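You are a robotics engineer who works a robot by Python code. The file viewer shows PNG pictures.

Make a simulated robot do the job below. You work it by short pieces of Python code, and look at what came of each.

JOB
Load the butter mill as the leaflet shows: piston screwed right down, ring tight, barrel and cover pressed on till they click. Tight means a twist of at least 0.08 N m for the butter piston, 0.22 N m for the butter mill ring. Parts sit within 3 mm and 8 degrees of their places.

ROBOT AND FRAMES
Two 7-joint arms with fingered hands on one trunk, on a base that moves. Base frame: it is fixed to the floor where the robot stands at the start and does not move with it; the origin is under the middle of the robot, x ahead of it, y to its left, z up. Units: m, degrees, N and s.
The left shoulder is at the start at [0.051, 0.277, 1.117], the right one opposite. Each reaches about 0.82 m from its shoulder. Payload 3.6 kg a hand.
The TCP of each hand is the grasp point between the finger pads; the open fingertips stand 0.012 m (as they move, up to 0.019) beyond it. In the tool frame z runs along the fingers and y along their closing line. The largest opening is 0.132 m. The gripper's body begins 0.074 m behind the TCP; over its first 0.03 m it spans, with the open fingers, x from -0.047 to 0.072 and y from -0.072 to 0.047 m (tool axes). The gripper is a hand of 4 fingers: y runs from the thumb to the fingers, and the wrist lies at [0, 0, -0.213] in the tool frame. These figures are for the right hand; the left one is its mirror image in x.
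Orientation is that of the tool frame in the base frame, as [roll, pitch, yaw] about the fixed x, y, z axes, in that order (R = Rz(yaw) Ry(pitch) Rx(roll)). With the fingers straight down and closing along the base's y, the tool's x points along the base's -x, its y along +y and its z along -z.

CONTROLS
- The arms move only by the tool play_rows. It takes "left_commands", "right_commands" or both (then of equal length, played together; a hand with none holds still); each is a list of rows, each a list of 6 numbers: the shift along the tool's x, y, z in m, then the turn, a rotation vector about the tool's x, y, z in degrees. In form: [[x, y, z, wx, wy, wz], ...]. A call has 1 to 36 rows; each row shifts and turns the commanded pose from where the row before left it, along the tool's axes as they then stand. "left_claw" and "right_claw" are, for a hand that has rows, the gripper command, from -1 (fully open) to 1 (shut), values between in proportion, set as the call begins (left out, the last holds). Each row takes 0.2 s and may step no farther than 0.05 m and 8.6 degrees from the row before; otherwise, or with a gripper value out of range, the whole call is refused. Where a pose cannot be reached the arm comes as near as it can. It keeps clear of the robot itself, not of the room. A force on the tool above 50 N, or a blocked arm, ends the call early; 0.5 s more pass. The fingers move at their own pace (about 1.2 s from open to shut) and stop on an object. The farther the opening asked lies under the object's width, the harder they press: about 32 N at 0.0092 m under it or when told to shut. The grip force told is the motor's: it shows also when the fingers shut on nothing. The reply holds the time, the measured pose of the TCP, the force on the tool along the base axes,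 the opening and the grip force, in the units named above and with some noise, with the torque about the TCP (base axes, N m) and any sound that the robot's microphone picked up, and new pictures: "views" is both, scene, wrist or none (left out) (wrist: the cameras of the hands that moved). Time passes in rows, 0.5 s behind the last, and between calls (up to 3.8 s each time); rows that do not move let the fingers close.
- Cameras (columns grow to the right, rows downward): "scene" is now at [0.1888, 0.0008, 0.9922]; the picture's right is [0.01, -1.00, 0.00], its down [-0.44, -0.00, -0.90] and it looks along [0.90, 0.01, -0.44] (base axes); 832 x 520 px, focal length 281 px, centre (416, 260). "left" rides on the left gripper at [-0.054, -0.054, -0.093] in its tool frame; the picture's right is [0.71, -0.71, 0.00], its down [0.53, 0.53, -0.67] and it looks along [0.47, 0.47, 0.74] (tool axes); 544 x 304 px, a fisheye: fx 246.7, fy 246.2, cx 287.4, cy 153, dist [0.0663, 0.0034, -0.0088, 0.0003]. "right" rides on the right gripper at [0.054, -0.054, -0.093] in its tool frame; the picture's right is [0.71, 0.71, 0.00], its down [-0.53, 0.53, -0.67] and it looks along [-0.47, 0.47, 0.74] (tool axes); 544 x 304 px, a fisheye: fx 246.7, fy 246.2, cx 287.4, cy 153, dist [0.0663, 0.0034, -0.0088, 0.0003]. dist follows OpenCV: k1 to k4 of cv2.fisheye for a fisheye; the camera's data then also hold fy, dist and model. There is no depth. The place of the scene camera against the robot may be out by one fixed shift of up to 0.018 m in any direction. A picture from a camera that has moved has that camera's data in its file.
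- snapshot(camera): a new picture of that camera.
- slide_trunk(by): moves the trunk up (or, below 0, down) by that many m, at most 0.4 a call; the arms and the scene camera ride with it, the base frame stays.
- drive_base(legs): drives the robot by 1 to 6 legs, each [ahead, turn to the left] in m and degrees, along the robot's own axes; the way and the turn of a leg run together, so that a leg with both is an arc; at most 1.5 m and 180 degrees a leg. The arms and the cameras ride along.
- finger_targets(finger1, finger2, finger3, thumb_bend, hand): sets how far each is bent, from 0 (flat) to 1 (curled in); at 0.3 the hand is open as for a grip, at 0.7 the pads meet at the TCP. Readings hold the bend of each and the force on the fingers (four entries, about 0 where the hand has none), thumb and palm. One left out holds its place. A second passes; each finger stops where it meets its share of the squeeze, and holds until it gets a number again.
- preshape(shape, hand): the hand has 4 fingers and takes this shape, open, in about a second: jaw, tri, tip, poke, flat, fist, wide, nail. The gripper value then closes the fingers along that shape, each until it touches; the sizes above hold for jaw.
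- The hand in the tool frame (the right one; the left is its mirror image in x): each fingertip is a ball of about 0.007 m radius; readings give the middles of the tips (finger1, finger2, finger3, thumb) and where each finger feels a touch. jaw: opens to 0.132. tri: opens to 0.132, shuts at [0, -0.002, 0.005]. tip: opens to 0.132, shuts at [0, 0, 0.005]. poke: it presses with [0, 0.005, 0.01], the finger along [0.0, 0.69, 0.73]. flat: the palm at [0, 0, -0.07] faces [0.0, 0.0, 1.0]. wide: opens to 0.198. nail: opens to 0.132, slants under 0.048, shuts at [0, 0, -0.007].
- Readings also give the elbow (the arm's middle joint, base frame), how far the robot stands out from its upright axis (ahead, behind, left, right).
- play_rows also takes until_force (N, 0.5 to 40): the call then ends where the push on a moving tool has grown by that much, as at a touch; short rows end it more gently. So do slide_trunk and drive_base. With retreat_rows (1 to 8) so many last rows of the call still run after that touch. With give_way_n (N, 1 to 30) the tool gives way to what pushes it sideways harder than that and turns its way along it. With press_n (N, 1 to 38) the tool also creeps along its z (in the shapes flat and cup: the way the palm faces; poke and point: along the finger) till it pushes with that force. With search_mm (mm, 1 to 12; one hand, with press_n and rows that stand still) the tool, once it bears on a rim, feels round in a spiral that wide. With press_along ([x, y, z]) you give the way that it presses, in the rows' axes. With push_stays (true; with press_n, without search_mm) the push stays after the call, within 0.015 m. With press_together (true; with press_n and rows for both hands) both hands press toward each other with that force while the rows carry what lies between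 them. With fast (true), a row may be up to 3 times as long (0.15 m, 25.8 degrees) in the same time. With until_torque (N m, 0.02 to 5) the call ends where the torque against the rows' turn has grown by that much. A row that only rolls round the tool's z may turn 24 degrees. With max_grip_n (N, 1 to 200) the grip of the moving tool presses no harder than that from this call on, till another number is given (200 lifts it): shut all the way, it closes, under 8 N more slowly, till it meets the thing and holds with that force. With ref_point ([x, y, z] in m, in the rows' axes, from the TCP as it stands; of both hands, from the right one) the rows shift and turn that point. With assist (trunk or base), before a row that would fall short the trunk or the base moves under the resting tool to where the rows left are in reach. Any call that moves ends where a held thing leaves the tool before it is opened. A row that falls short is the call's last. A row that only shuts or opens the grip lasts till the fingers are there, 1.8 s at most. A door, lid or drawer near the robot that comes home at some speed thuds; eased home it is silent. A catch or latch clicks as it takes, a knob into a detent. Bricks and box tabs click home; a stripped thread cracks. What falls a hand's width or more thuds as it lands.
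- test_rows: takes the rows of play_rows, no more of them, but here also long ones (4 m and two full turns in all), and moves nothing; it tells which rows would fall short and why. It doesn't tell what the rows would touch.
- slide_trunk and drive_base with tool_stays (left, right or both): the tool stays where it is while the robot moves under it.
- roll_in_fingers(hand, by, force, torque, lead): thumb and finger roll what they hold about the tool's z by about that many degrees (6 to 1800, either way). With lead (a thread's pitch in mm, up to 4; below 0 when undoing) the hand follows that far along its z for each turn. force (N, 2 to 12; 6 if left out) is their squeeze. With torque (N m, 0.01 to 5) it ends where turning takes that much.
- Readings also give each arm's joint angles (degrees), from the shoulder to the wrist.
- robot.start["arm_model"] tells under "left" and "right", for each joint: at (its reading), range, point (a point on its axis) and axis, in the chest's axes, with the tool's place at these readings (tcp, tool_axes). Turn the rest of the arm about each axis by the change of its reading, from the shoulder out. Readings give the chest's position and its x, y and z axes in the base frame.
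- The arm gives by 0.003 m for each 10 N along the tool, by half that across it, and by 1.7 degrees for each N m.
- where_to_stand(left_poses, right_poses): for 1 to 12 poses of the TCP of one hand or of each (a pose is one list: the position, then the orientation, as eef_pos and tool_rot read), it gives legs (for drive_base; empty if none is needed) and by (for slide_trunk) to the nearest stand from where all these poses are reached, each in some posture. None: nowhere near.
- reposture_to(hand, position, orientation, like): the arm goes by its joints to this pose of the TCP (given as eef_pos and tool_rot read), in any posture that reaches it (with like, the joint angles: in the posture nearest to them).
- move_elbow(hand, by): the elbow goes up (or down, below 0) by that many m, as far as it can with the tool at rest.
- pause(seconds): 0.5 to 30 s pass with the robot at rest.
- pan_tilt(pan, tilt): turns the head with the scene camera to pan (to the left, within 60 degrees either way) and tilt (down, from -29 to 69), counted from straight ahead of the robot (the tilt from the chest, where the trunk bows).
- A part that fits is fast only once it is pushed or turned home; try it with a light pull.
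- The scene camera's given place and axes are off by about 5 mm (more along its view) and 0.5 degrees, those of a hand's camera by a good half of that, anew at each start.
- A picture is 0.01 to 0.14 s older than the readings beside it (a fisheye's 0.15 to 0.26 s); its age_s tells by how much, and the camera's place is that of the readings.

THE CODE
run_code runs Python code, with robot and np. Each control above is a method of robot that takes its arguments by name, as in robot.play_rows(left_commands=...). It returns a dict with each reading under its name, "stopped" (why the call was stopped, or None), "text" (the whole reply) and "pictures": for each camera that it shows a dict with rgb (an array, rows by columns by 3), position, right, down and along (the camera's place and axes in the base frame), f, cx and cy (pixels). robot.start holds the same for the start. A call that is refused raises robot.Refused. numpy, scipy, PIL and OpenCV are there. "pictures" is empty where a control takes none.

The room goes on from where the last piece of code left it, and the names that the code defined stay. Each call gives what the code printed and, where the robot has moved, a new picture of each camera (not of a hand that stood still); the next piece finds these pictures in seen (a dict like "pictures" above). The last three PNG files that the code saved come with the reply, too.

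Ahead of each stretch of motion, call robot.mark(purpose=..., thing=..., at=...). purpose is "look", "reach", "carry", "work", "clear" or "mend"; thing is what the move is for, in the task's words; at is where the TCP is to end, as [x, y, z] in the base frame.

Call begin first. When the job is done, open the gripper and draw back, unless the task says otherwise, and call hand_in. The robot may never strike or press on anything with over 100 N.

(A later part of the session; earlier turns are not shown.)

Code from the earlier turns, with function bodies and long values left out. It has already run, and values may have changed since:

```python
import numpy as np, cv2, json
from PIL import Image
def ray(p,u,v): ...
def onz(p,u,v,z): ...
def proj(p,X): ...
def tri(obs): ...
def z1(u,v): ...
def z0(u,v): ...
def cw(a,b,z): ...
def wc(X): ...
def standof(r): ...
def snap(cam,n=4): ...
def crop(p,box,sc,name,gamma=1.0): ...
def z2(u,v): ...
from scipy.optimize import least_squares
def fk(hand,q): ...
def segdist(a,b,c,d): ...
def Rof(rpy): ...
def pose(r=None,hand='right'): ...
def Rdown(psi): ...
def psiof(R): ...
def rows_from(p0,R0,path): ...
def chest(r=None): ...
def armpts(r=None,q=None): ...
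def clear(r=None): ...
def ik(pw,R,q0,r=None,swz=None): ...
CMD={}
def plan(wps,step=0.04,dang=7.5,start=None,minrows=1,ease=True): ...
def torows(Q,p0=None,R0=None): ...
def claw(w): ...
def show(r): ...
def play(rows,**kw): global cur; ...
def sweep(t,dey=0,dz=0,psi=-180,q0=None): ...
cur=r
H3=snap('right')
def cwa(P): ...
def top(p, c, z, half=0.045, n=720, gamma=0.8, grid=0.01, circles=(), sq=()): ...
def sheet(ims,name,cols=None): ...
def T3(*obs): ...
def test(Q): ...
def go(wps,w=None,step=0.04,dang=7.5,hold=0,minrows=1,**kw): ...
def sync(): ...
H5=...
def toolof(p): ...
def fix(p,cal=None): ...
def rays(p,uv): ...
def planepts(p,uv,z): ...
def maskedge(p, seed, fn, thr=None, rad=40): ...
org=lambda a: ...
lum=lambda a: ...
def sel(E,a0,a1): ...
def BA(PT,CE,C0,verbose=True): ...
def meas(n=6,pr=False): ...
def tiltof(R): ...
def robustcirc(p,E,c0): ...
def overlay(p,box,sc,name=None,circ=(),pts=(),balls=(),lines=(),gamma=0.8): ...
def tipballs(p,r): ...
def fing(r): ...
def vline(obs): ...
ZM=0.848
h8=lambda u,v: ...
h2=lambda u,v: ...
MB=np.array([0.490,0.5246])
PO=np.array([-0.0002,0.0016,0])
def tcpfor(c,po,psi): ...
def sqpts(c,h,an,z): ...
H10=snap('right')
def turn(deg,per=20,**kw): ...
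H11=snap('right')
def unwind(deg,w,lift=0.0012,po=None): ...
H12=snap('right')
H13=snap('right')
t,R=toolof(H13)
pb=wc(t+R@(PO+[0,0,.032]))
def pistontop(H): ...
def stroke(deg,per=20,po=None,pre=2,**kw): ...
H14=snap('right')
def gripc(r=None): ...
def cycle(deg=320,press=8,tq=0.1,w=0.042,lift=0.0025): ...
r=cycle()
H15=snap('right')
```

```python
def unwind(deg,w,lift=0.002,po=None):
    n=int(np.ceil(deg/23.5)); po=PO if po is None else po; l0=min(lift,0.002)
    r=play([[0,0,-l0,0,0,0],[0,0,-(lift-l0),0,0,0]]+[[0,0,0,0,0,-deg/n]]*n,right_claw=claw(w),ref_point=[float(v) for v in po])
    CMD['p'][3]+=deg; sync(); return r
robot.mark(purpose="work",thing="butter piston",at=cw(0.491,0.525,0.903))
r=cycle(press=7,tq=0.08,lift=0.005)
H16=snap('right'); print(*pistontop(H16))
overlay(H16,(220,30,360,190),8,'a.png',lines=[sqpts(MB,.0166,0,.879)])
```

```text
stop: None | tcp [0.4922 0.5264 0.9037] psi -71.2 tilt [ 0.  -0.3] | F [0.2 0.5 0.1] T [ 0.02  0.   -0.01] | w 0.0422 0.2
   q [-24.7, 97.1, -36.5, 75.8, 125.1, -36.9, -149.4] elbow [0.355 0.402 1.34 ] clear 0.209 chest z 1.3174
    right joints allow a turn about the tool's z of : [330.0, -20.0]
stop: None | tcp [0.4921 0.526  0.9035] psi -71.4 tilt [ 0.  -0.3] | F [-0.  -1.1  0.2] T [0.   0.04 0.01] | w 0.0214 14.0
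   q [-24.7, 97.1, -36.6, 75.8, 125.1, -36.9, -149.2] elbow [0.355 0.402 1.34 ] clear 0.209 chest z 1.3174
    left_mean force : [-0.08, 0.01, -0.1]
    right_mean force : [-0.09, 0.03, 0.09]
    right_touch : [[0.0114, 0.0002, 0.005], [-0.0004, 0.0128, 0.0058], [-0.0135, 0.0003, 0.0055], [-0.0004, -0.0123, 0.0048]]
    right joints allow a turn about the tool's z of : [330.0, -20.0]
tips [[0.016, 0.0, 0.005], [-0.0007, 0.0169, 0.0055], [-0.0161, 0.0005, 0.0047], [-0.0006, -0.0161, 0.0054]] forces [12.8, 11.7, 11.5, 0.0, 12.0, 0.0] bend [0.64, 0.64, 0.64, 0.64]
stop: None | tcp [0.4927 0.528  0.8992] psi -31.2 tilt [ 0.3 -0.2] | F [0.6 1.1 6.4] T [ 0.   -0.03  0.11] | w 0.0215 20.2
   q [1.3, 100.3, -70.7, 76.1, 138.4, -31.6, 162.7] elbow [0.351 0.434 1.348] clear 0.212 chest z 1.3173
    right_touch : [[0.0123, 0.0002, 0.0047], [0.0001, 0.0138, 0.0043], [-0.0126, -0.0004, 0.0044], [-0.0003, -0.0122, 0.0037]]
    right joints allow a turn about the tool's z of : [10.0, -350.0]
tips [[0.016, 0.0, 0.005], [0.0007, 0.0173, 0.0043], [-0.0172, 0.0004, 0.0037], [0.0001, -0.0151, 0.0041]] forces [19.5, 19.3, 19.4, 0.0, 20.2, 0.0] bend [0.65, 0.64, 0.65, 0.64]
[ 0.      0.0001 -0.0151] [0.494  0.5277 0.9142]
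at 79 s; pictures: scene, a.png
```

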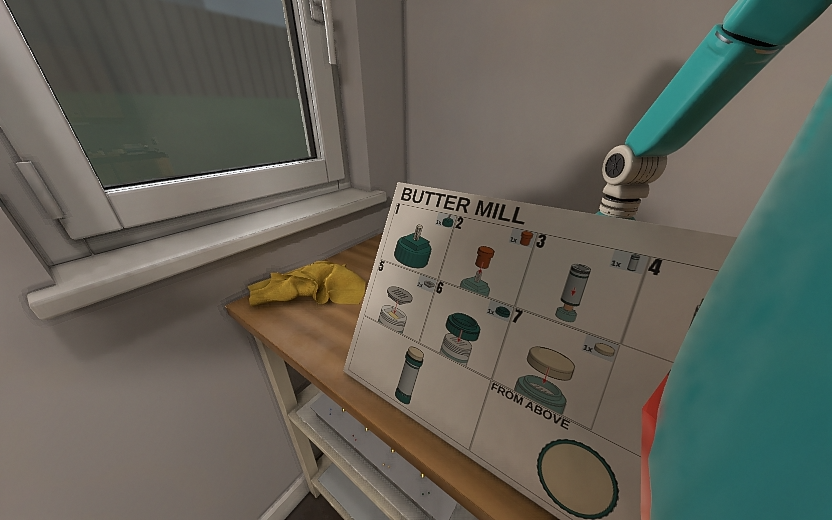

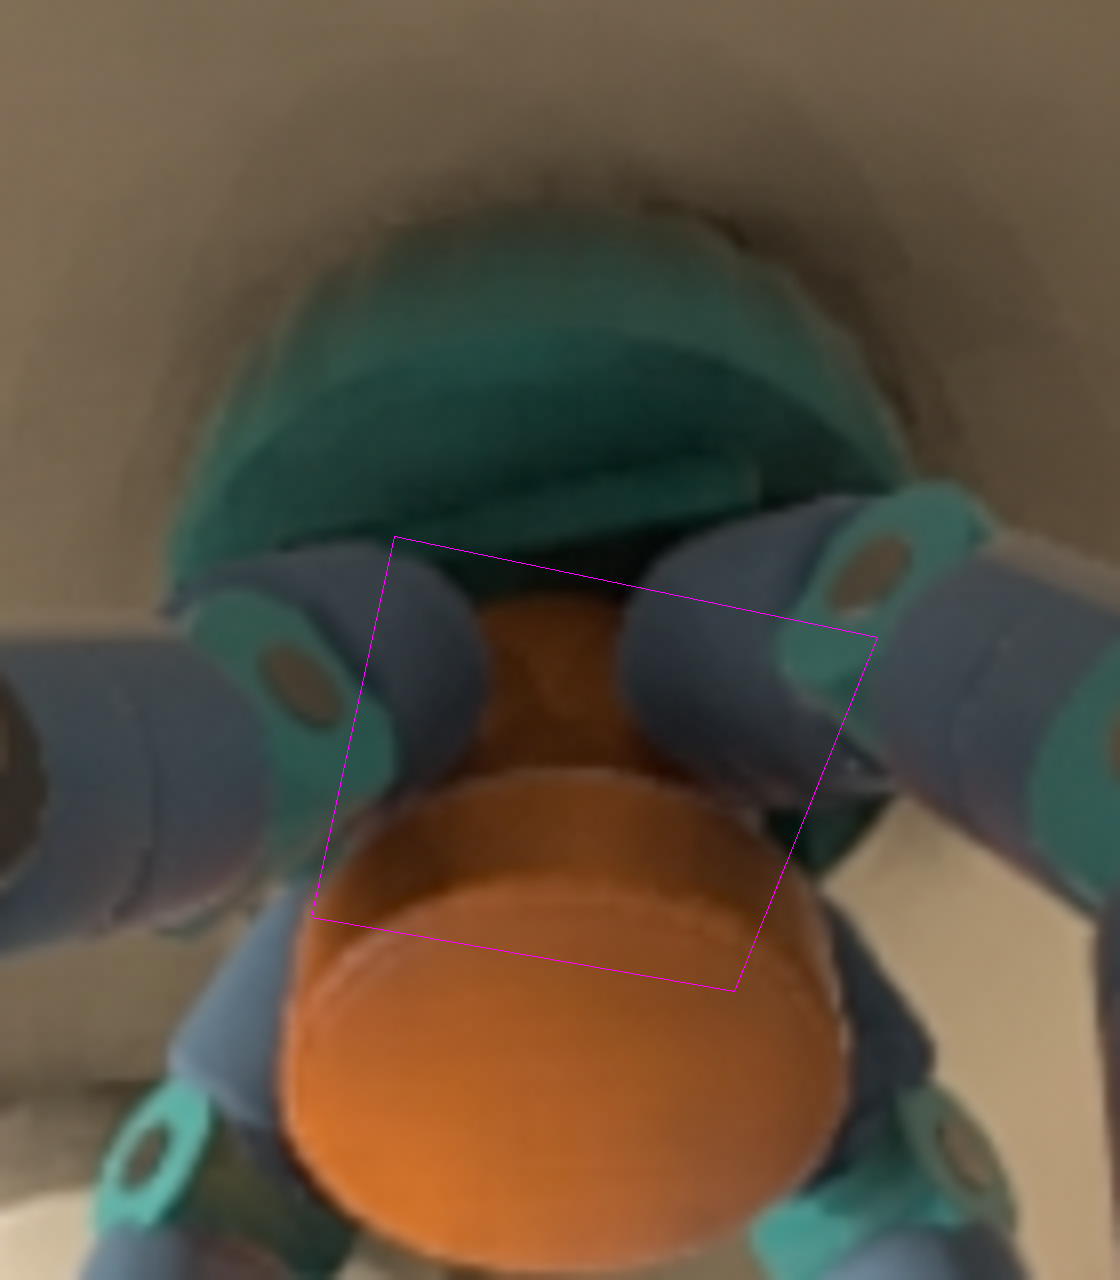

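```python
robot.mark(purpose="work",thing="butter piston",at=cw(0.492,0.527,0.899))
po=[float(v) for v in gripc()]
r=play([[0]*6]*4+[[0,0,0,0,0,2.0]]*5+[[0]*6]*2,press_n=16,ref_point=po); CMD['p'][3]-=10; sync(); fing(r)
H17=snap('right'); print(*pistontop(H17))
Ts=[]
for i in range(3):
    q=robot.pause(seconds=0.5); Ts.append(q['right_ft_torque'][2]); print(q['right_ft_torque'],q['right_ft_force'])
cur=q
sheet([overlay(H,(220,30,360,190),5.5,lines=[sqpts((0.4925,0.527),.0166,27,.879)],gamma=0.6) for H in (H16,H17)],'a.png')
```

```text
stop: None | tcp [0.4943 0.5285 0.8981] psi -41.1 tilt [ 0.4 -0.3] | F [-1.4 -0.4 15.7] T [ 0.   -0.01  0.15] | w 0.0221 20.4
   q [2.4, 100.0, -71.9, 75.8, 138.4, -31.4, 172.5] elbow [0.355 0.432 1.345] clear 0.212 chest z 1.3173
    left_mean force : [0.05, -0.01, -0.29]
    right_mean force : [-0.79, 0.86, 15.58]
    right_touch : [[0.0122, -0.0002, 0.0052], [-0.0008, 0.0145, 0.0041], [-0.0138, -0.0001, 0.0045], [-0.0002, -0.0116, 0.0042]]
    right joints allow a turn about the tool's z of : [0.0, -360.0]
tips [[0.0159, 0.0001, 0.0049], [0.0007, 0.0173, 0.0043], [-0.0172, 0.0004, 0.0037], [0.0001, -0.0151, 0.0041]] forces [21.5, 21.7, 20.9, 0.0, 20.9, 0.0] bend [0.65, 0.65, 0.65, 0.64]
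[-0.0004  0.0003 -0.0159] [0.4935 0.5281 0.9142]
[0.01, 0.01, 0.13] [-1.9, -0.3, 15.5]
[-0.04, 0.01, 0.14] [-1.2, -0.1, 15.9]
[-0.02, 0.01, 0.08] [-1.8, 0.1, 14.8]
at 83 s; pictures: scene, right, a.png
```

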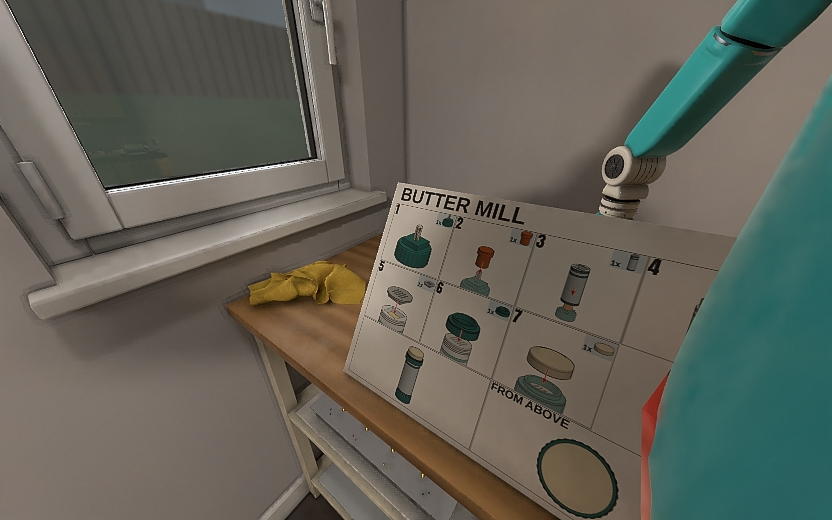

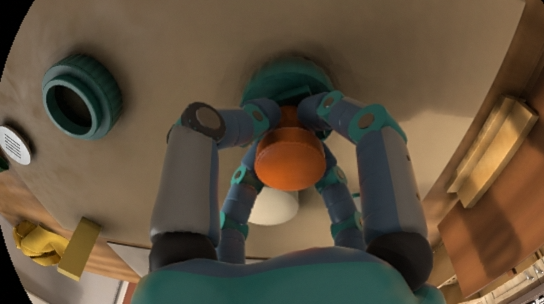

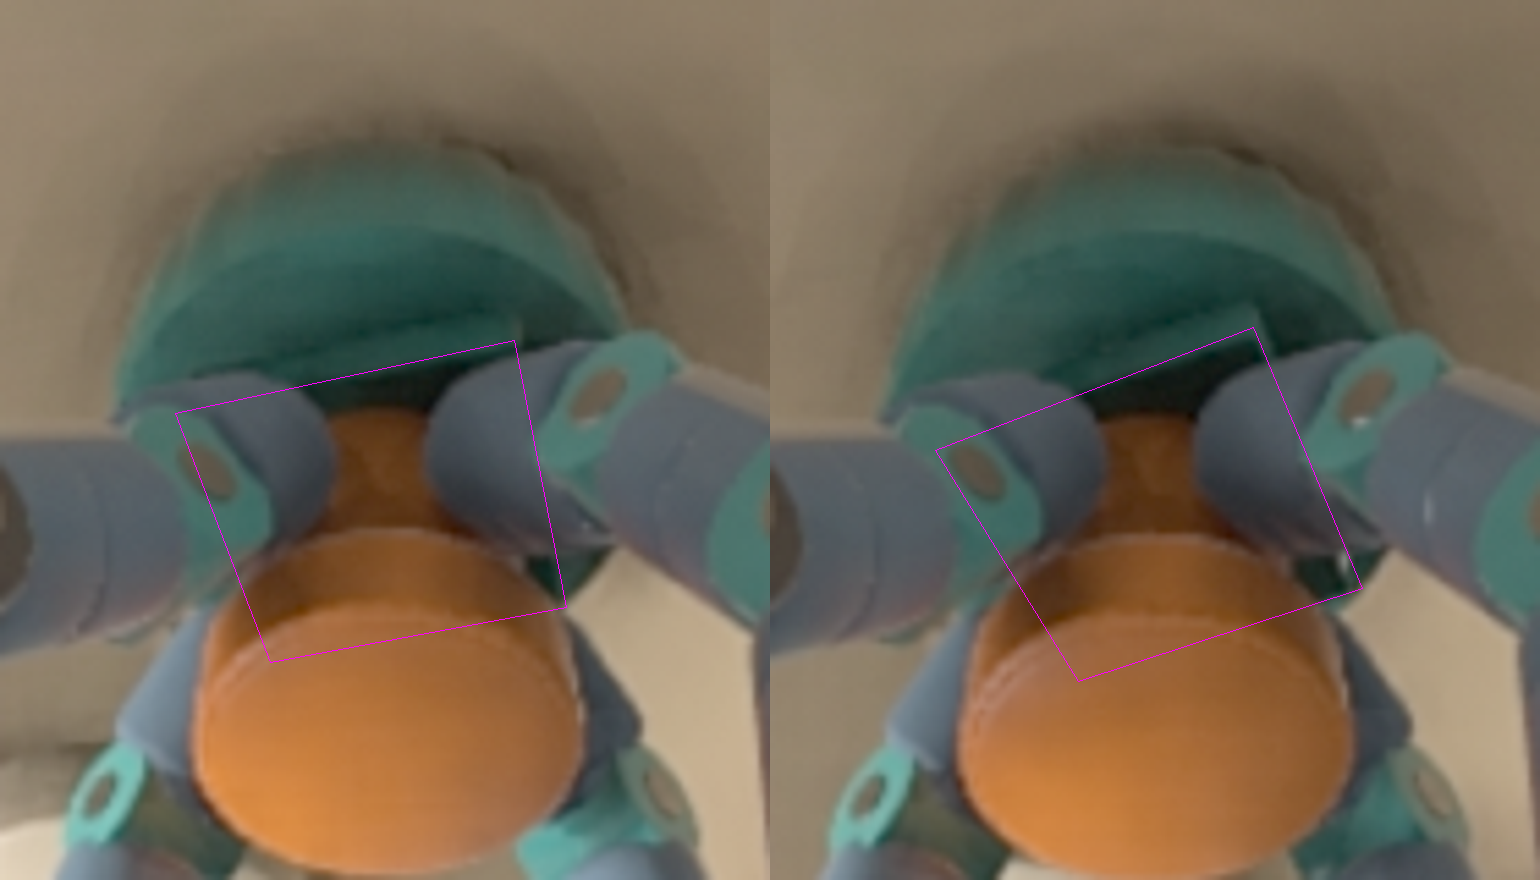

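```python
h5=lambda u,v:(380+u/7,v/7)
cs=np.array([wc(onz(fix(H5),*h5(u,v),ZM))[:2] for u,v in ((335,112),(112,232),(205,450),(415,328))])
print(cs.round(4),cs.mean(0).round(4))
for k in range(4):
    d=cs[(k+1)%4]-cs[k]; print(np.hypot(*d).round(4),(np.degrees(np.arctan2(d[1],d[0]))%90).round(1))
B=cs.mean(0)
i1=top(fix(H5),B,ZM,half=0.04,n=700,circles=[(*B,.0295)],gamma=1.0)
a=np.array(i1).astype(float); 
i2=overlay(H5,(380,0,544,170),4.1,circ=[(*B,ZM+.001,.0295),(*B,ZM+.126,.0295),(*B,ZM+.102,.0295)])
i3=overlay(H3,(170,0,260,60),7.7,circ=[(*B,ZM,.0295),(*B,ZM+.126,.0295)])
i4=overlay(H12,(390,110,520,304),3.6,circ=[(*B,ZM,.0295),(*B,ZM+.126,.0295),(*B,ZM+.102,.0295)])
sheet([i1,i2,i3,i4],'a.png',2)
```

```text
[[0.3974 0.4518]
 [0.3716 0.4733]
 [0.3493 0.4463]
 [0.3766 0.4254]] [0.3737 0.4492]
0.0336 50.2
0.035 50.4
0.0344 52.5
0.0336 51.7
at 83 s; pictures: a.png
```

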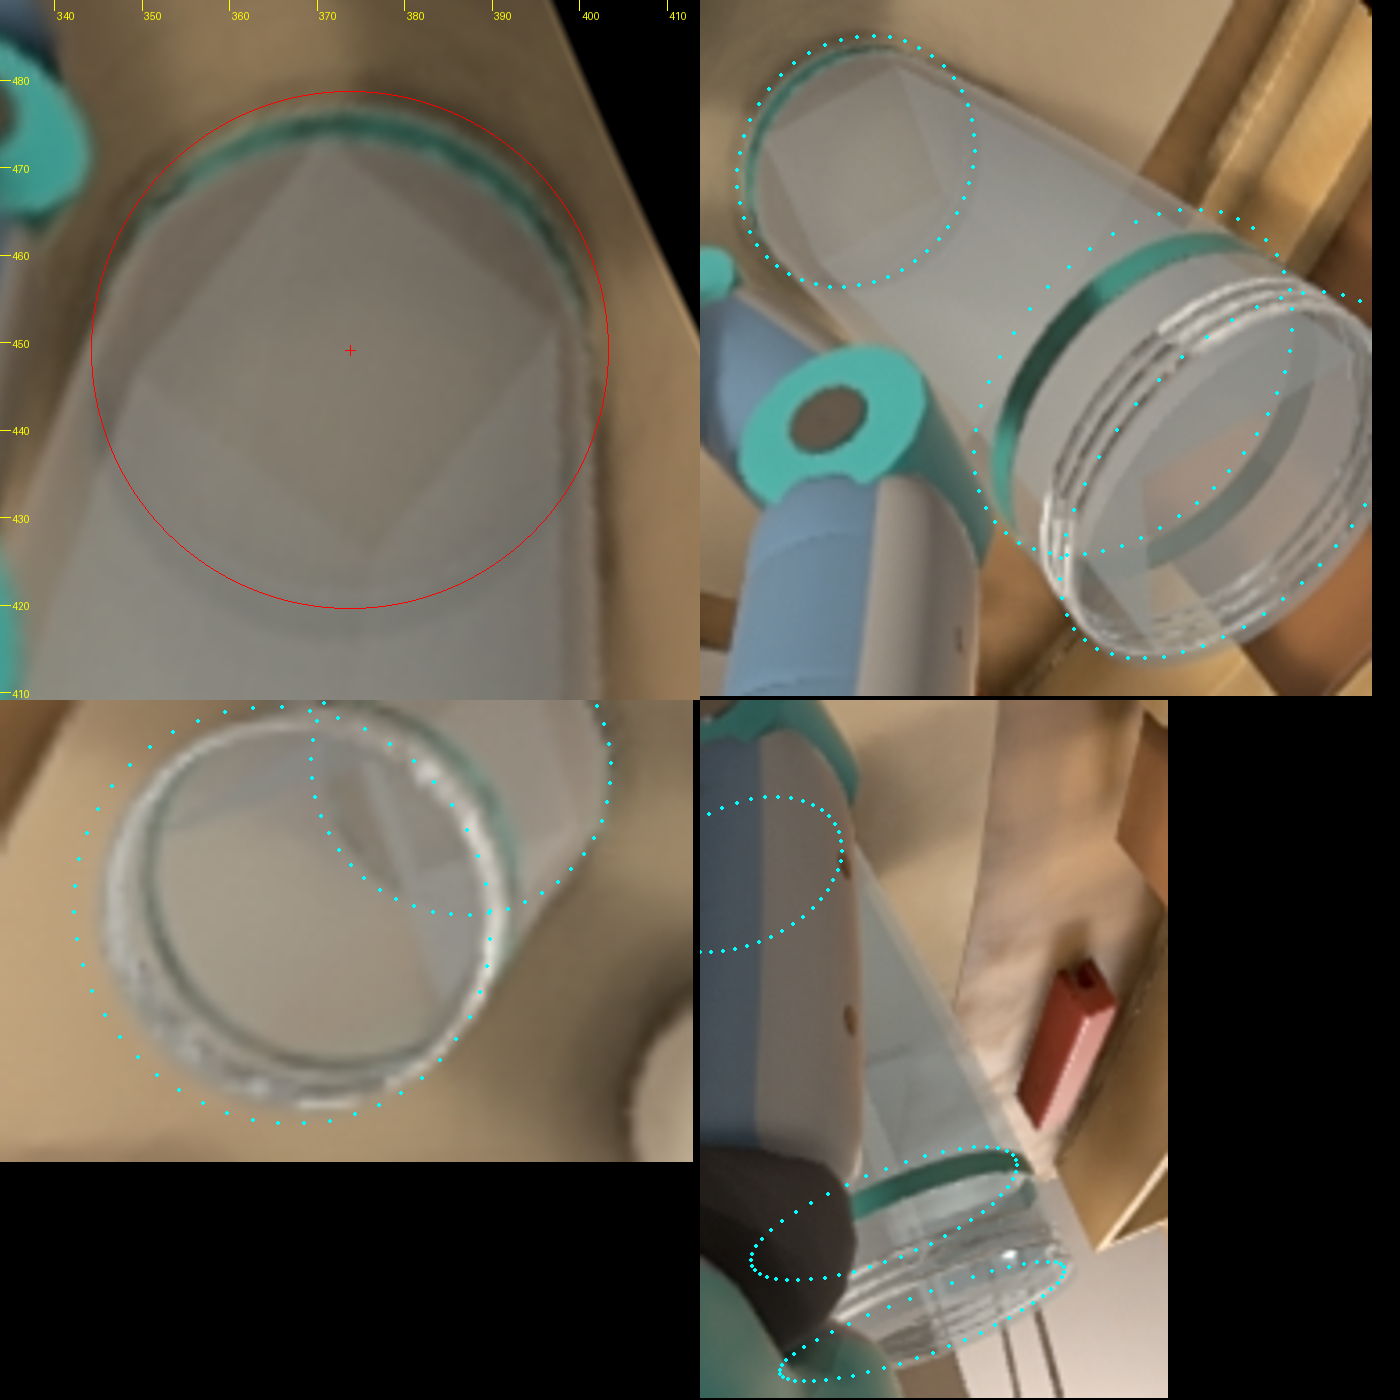

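```python
robot.mark(purpose="clear",thing="butter piston",at=cw(0.485,0.521,0.995))
sync(); CMD['p'][2]-=0.005; q=CMD['p'].copy()
Q0=np.array([q+[0,0,.005,0],q+[0,0,.006,0]])
Q1=plan([(q[0],q[1],0.945,q[3]+10),(0.487,0.522,0.995,q[3]+35)],step=0.03,start=Q0[-1])
Q=np.vstack([Q0,Q1]); assert test(Q)
r=play(torows(Q)+[[0]*6],right_claw=claw(0.082)); CMD['p']=Q[-1]
H18=snap('right'); print(meas(1)[0].round(4))
MB=np.array([0.4935,0.528])
overlay(H18,(235,0,345,110),12,'a.png',lines=[sqpts(MB,.0166,27,.879)],circ=[(*MB,0.914,.016),(*MB,0.871,.029)],gamma=0.7)
```

```text
stop: None | tcp [0.4857 0.5214 0.9918] psi -6.4 tilt [ 0.1 -0.3] | F [ 0.7 -0.2  0.2] T [0.05 0.   0.01] | w 0.0817 0.0
   q [0.0, 116.9, -71.5, 88.8, 148.8, -33.2, 132.1] elbow [0.331 0.431 1.436] clear 0.237 chest z 1.3178
    right joints allow a turn about the tool's z of : [40.0, -310.0]
[0.4854 0.5212 0.9934]
at 84 s; pictures: scene, right, a.png
```

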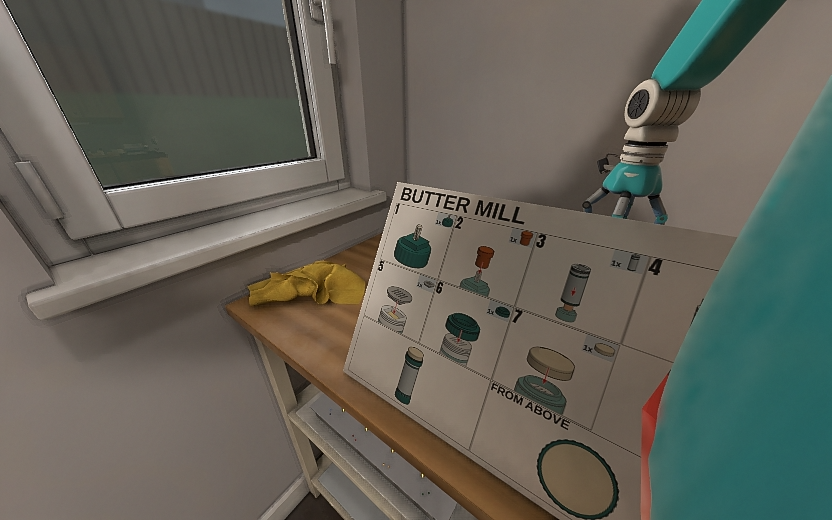

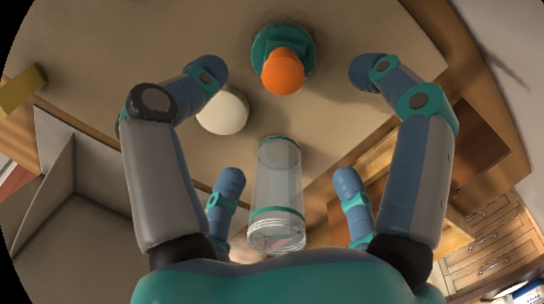

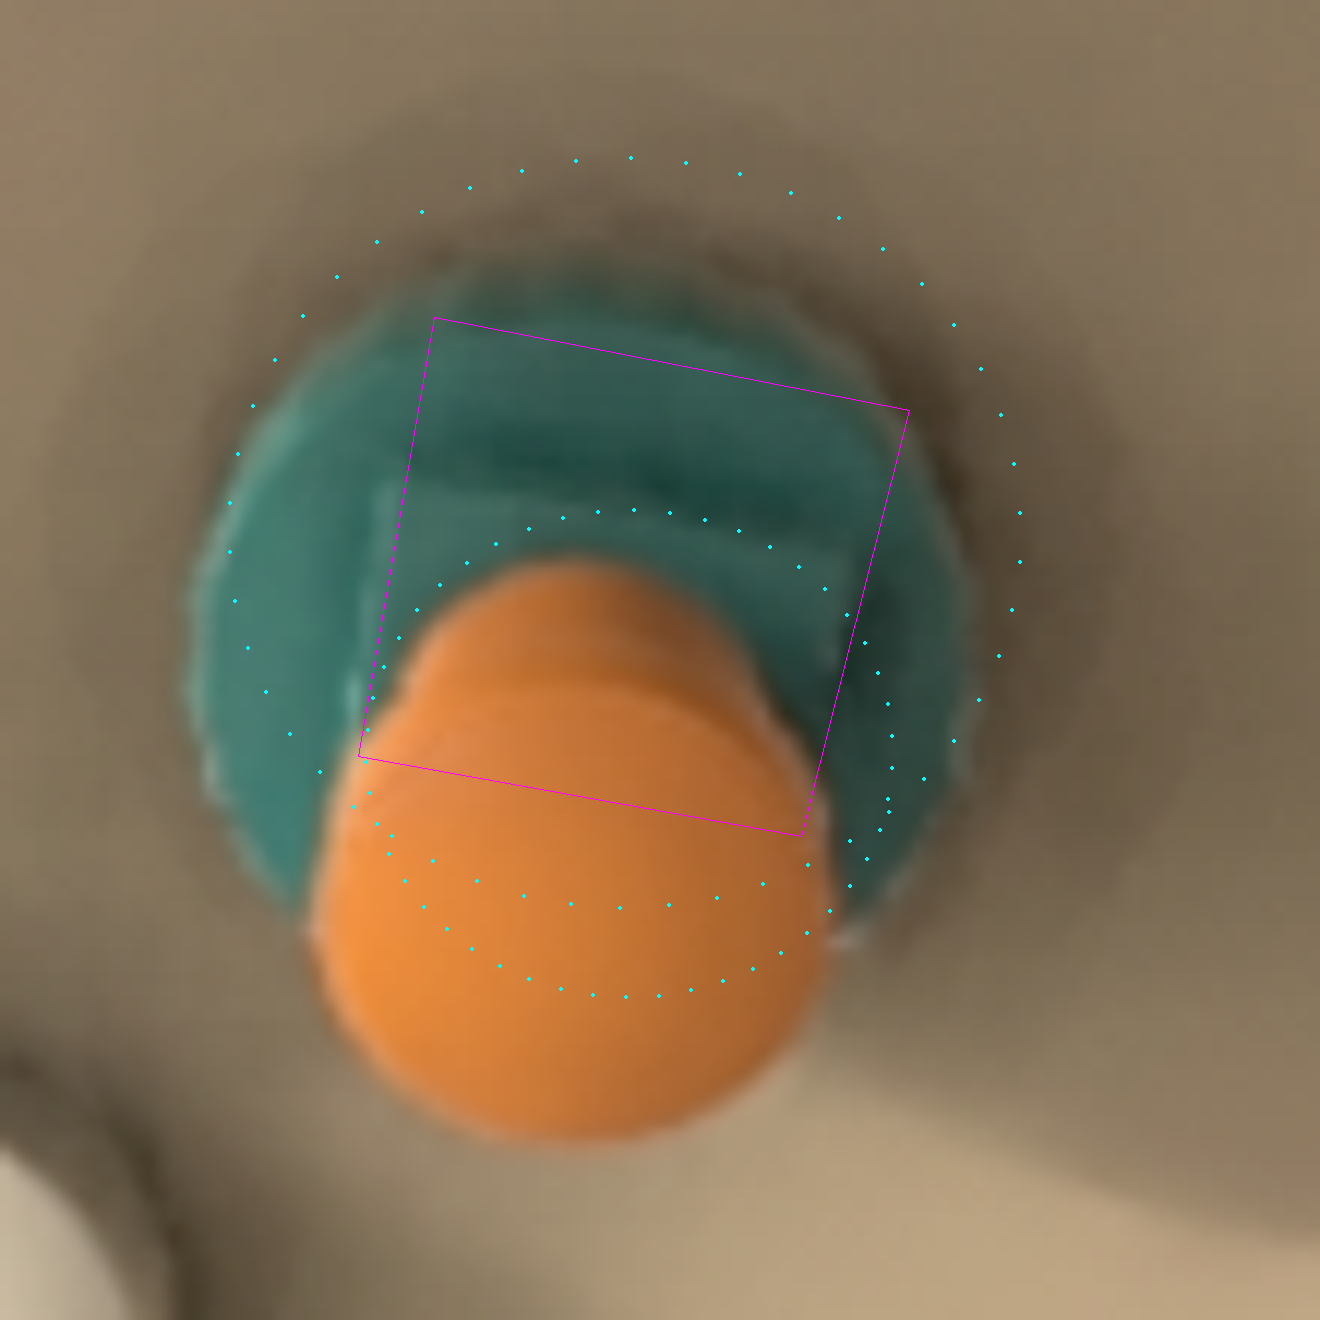

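```python
H18=snap('right')
B=np.array([0.372,0.448])
overlay(H18,(170,0,370,270),5,'a.png',circ=[(0.3931,0.541,0.8615,0.0292),(*B,ZM,.0275),(*B,ZM+.127,.0275)],pts=[(0.5901,0.3721,0.8432)],gamma=0.8)
E=sel(maskedge(H18,(282.5,76),org,45,40),0,180)
for z in (0.910,0.914,0.918):
    xy,d=planepts(fix(H18),E,z); s=least_squares(lambda x:np.hypot(xy[:,0]-x[0],xy[:,1]-x[1])-x[2],[.49,.52,.016],loss='cauchy',f_scale=2e-4); print(z,s.x.round(4))
for u,v in ((380,483),(852,555)): print(wc(onz(fix(H18),235+u/12,v/12,0.879)).round(4))
print(proj(fix(H18),cwa([(0.5901,0.3721,0.8432)])))
```

```text
0.91 [0.4816 0.5229 0.0164]
0.914 [0.4831 0.524  0.0161]
0.918 [0.4845 0.5251 0.0157]
[0.4889 0.5462 0.879 ]
[0.5052 0.5169 0.879 ]
[[446.30783347  67.54938826]]
at 84 s; pictures: a.png
```

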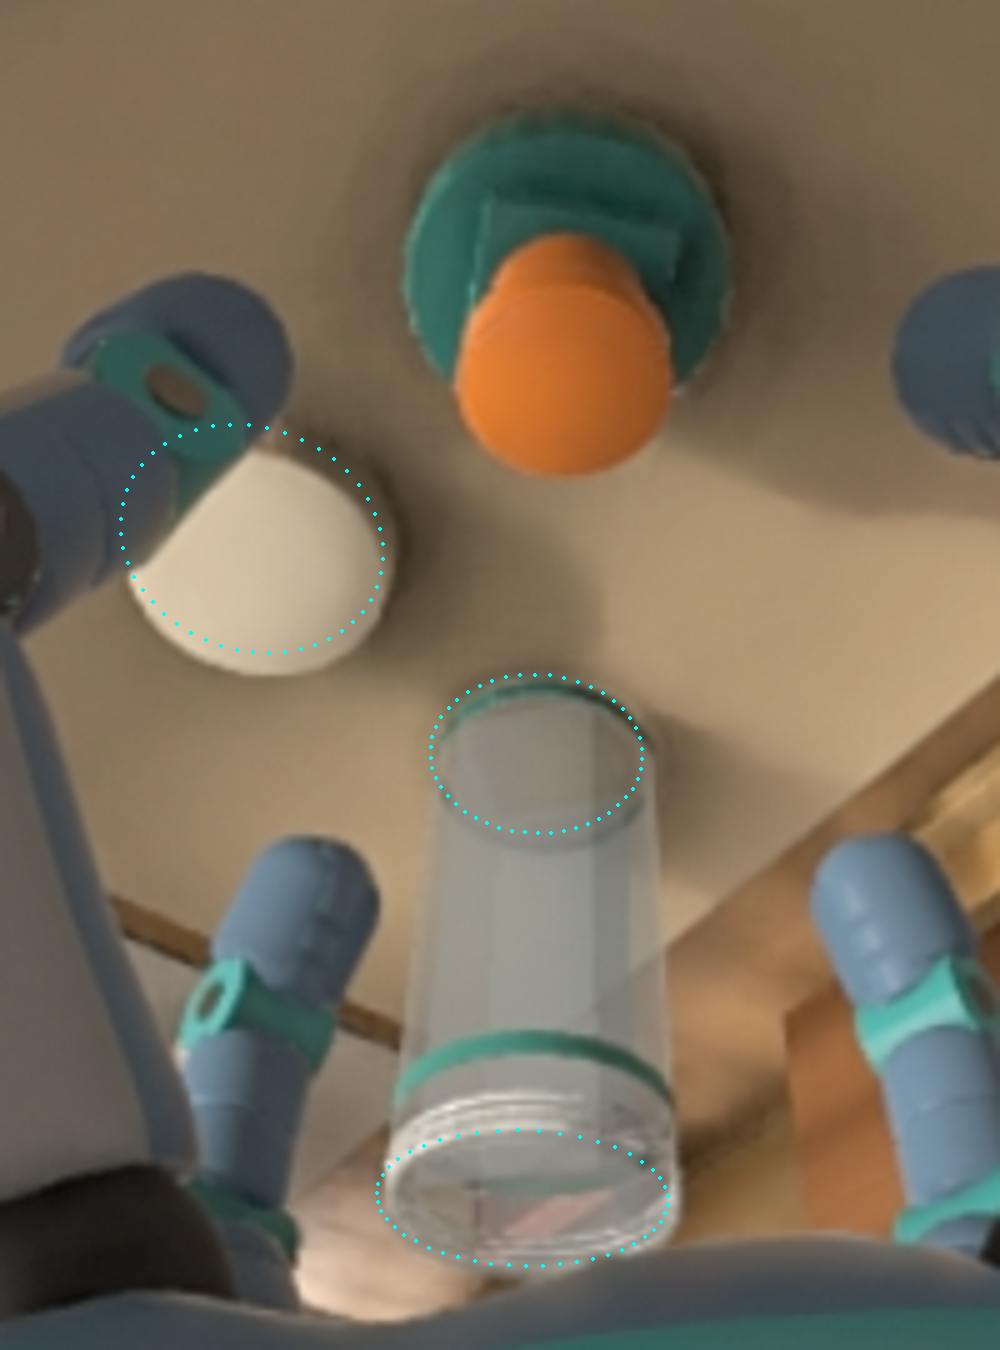

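```python
MB=np.array([0.4824,0.5234]); YB=29.0
robot.mark(purpose="reach",thing="barrel",at=cw(0.371,0.447,1.0))
r=go([(0.44,0.495,1.015,-345),(0.373,0.448,1.005,-310)],step=0.035,hold=1)
H19=snap('right'); print(meas(1)[0].round(4))
overlay(H19,(200,0,380,200),6.5,'a.png',circ=[(*B,ZM,.0275),(*B,ZM+.127,.0275)],lines=[sqpts(B,.0171,51,ZM),sqpts(B,.0171,51,ZM+.127)],gamma=1.0)
```

```text
stop: None | tcp [0.3721 0.4482 1.0031] psi 49.9 tilt [-0.1 -0.2] | F [-0.4  0.1 -0.2] T [ 0.   -0.02  0.01] | w 0.0817 0.0
   q [10.2, 129.8, -92.0, 121.0, 136.4, -12.3, 85.2] elbow [0.299 0.407 1.494] clear 0.194 chest z 1.3178
    right joints allow a turn about the tool's z of : [110.0, -280.0]
[0.37   0.4477 1.0021]
at 87 s; pictures: scene, right, a.png
```

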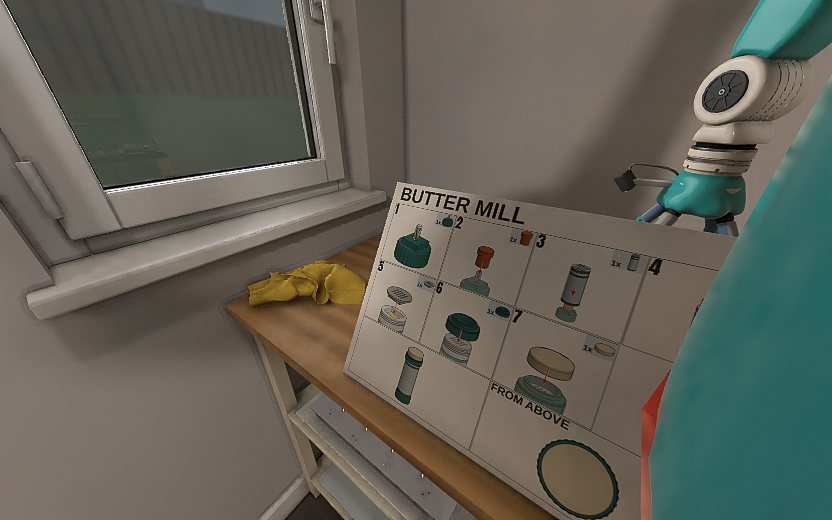

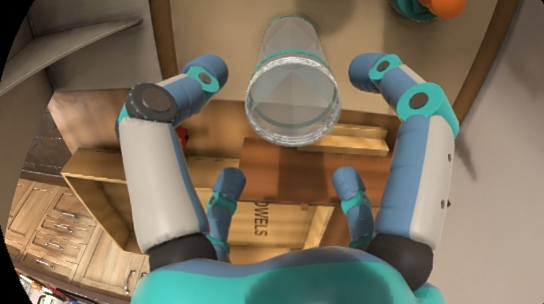

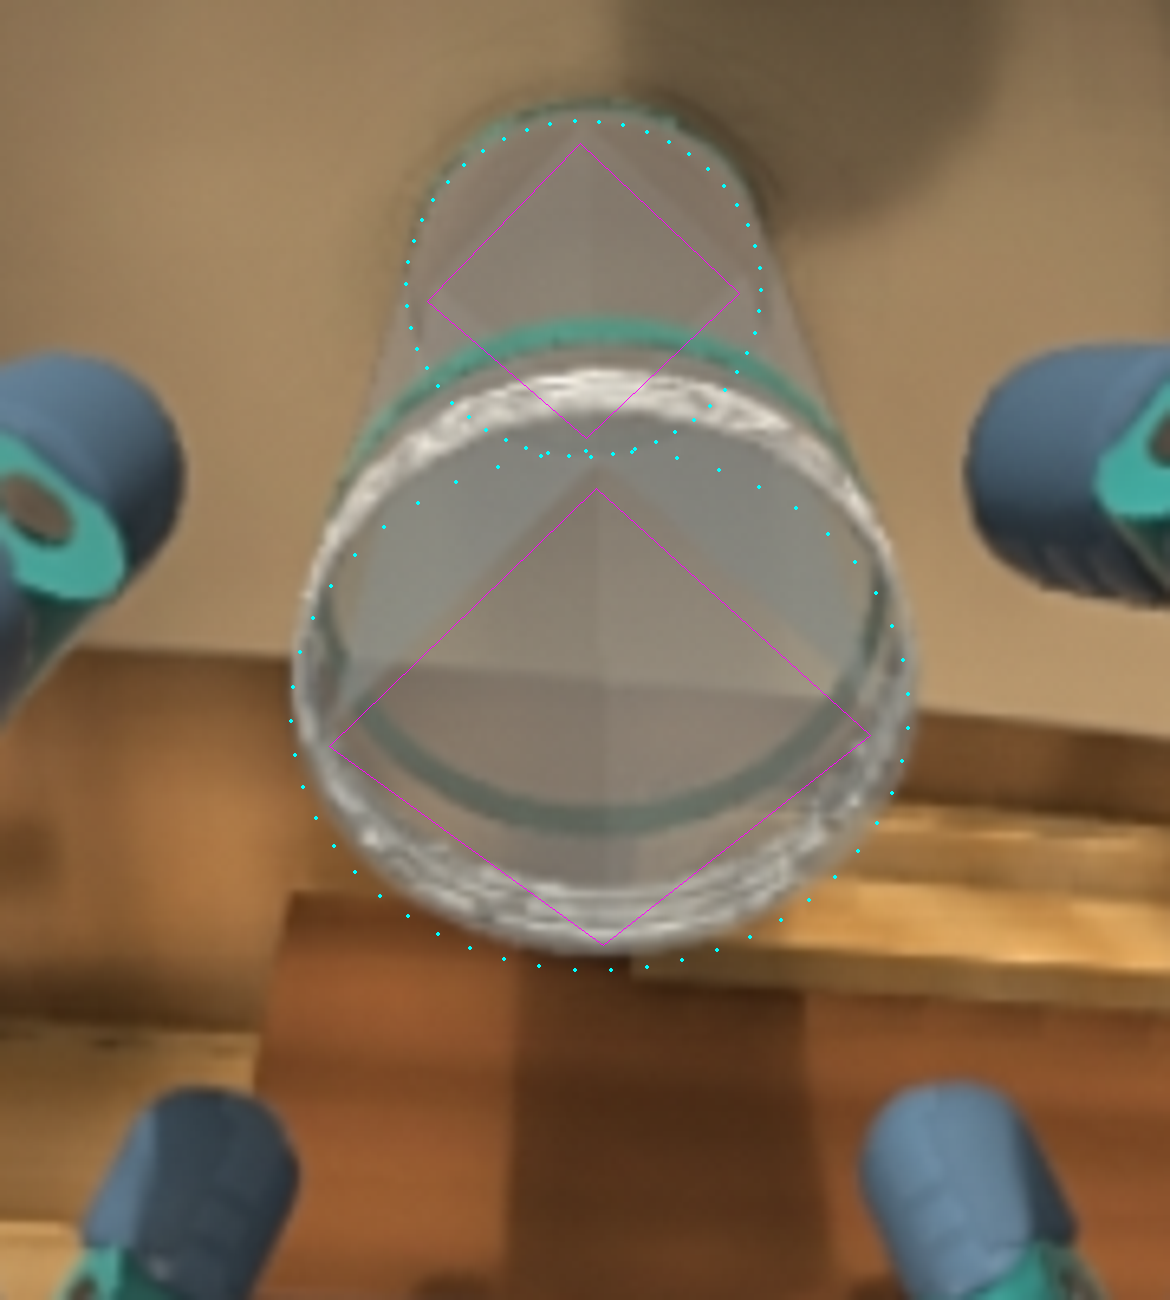

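```python
robot.mark(purpose="reach",thing="barrel",at=cw(0.373,0.45,0.947))
q=CMD['p']
r=go([(q[0]+0.0015,q[1]+0.002,0.949,q[3])],step=0.018,hold=1)
H20=snap('right'); print(meas(1)[0].round(4))
t,R=toolof(H20); c=wc(t)
overlay(H20,(170,0,410,270),4.8,'a.png',circ=[(*c[:2],ZM,.0275),(*c[:2],ZM+.127,.0275)],lines=[sqpts(c[:2],.0171,51,ZM),sqpts(c[:2],.0171,51,ZM+.127)],gamma=1.0)
```

```text
stop: None | tcp [0.3713 0.448  0.9471] psi 49.8 tilt [-0.2 -0.4] | F [ 0.8  0.2 -0.1] T [-0.01 -0.02  0.01] | w 0.0818 0.0
   q [-2.5, 119.5, -82.1, 115.9, 128.0, -6.1, 95.7] elbow [0.327 0.426 1.447] clear 0.196 chest z 1.3178
    right joints allow a turn about the tool's z of : [110.0, -290.0]
[0.3719 0.4496 0.9478]
at 88 s; pictures: scene, right, a.png
```

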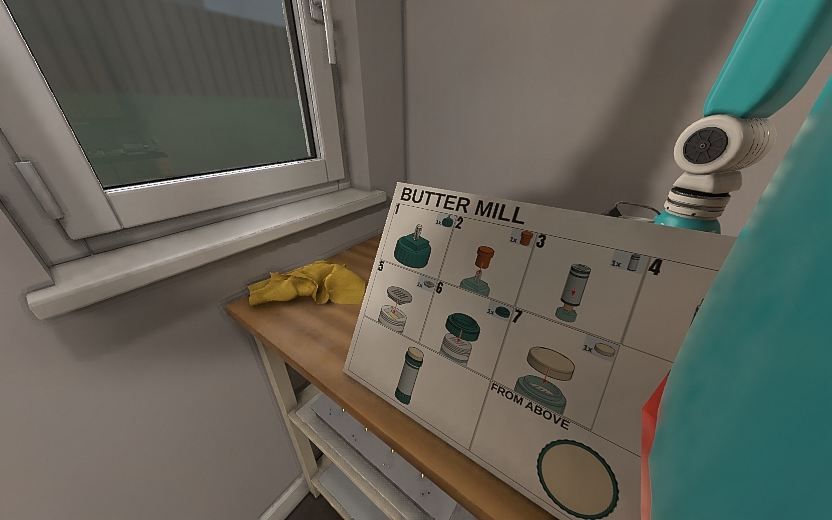

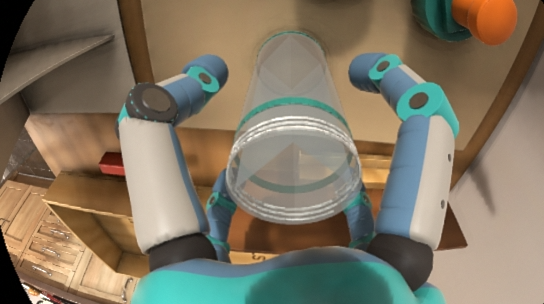

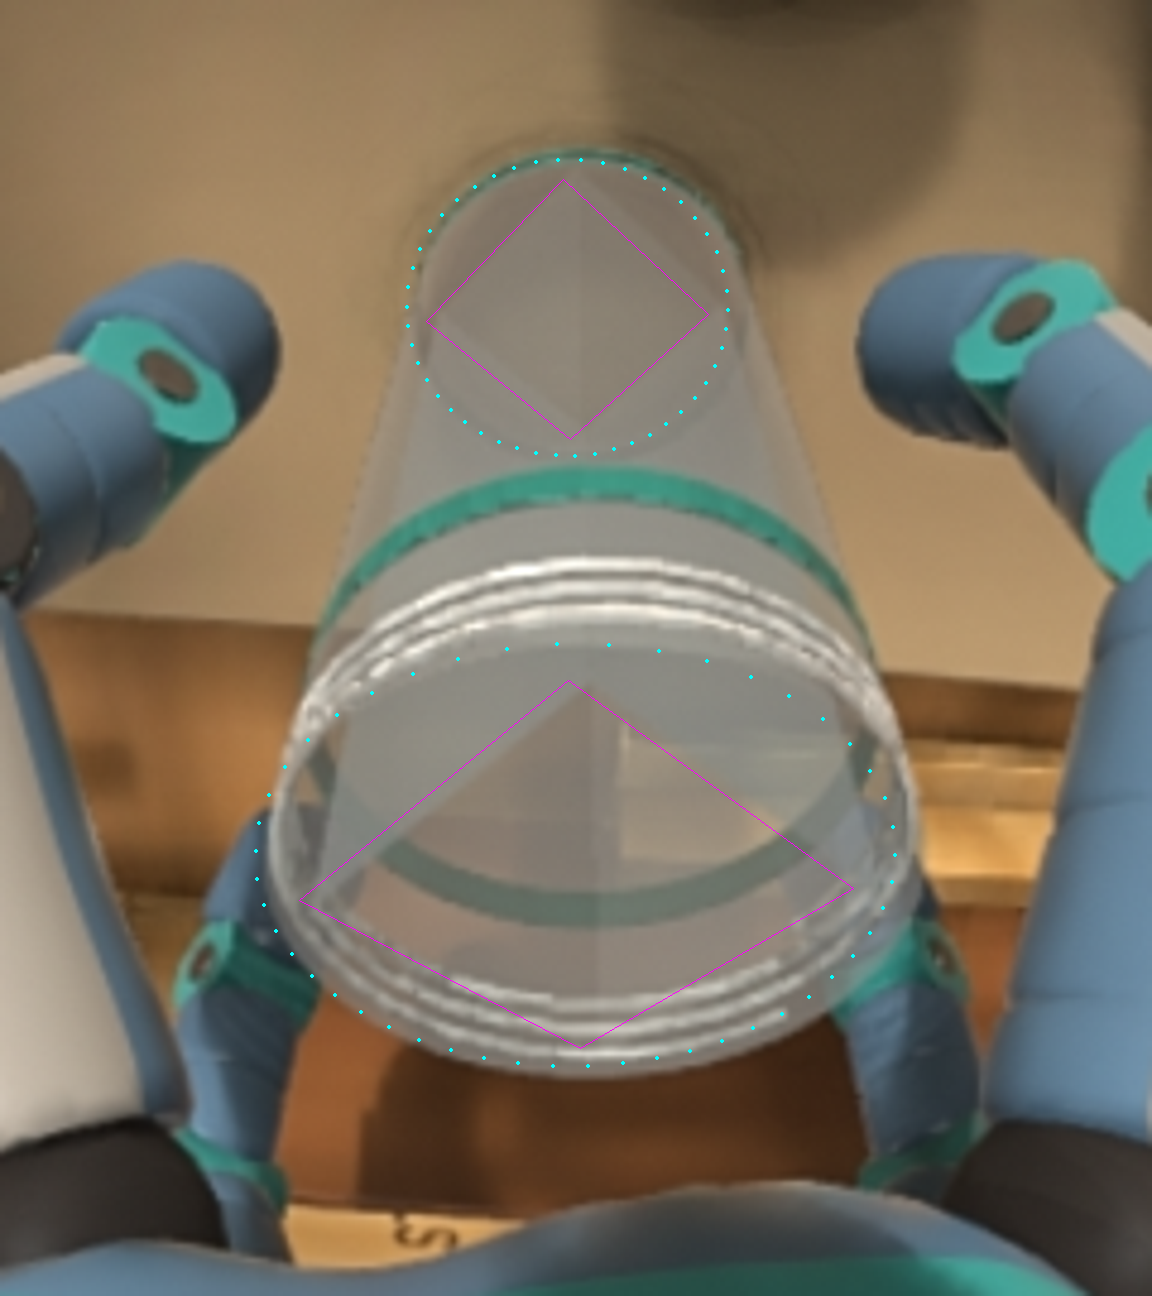

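```python
r=play([[0]*6]*3,right_claw=1.0,max_grip_n=25); fing(r); print(gripc())
H21=snap('right',8)
def tool2c(H,P):
    t,R=toolof(H); return np.array([wc(t+R@np.array(x)) for x in P])
def tcirc(c,z,r):
    a=np.linspace(0,2*np.pi,49); return np.c_[c[0]+r*np.cos(a),c[1]+r*np.sin(a),np.full(49,z)]
def tsq(c,h,an,z): return np.array(sqpts(c,h,an,z))
def enh(H,box,sc,lo=2,hi=98,gray=False):
    a=H['rgb'][box[1]:box[3],box[0]:box[2]].astype(float); 
    if gray: a=np.repeat(a.mean(-1,keepdims=True),3,-1)
    l,h=np.percentile(a,lo),np.percentile(a,hi); a=np.clip((a-l)/(h-l),0,1)*255
    im=Image.fromarray(a.astype(np.uint8)); return im.resize((int(im.width*sc),int(im.height*sc)),Image.BICUBIC)
enh(H21,(245,20,340,110),14).save('a.png')
enh(H21,(215,110,370,235),9).save('b.png')
```

```text
stop: None | tcp [0.3714 0.4481 0.9468] psi 49.8 tilt [-0.2 -0.4] | F [-0.1  0.2 -0.4] T [ 0.    0.01 -0.01] | w 0.049 25.3
   q [-2.5, 119.4, -82.0, 115.9, 127.9, -6.1, 95.7] elbow [0.328 0.423 1.446] clear 0.195 chest z 1.3178
    left_mean force : [0.1, -0.06, 0.01]
    right_mean force : [0.1, 0.0, 0.06]
    right_touch : [[0.0305, 0.0006, 0.0053], [0.0, 0.027, 0.0052], [-0.0243, 0.0002, 0.0033], [0.0015, -0.0278, 0.0046]]
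    right joints allow a turn about the tool's z of : [110.0, -290.0]
tips [[0.0343, 0.0, 0.0051], [0.0006, 0.031, 0.0045], [-0.0278, -0.0003, 0.0041], [-0.0005, -0.0302, 0.0053]] forces [22.0, 22.5, 20.5, 0.0, 24.7, 0.1] bend [0.54, 0.56, 0.58, 0.55]
[0.00325 0.0004  0.     ]
at 90 s; pictures: scene, right, a.png, b.png
```

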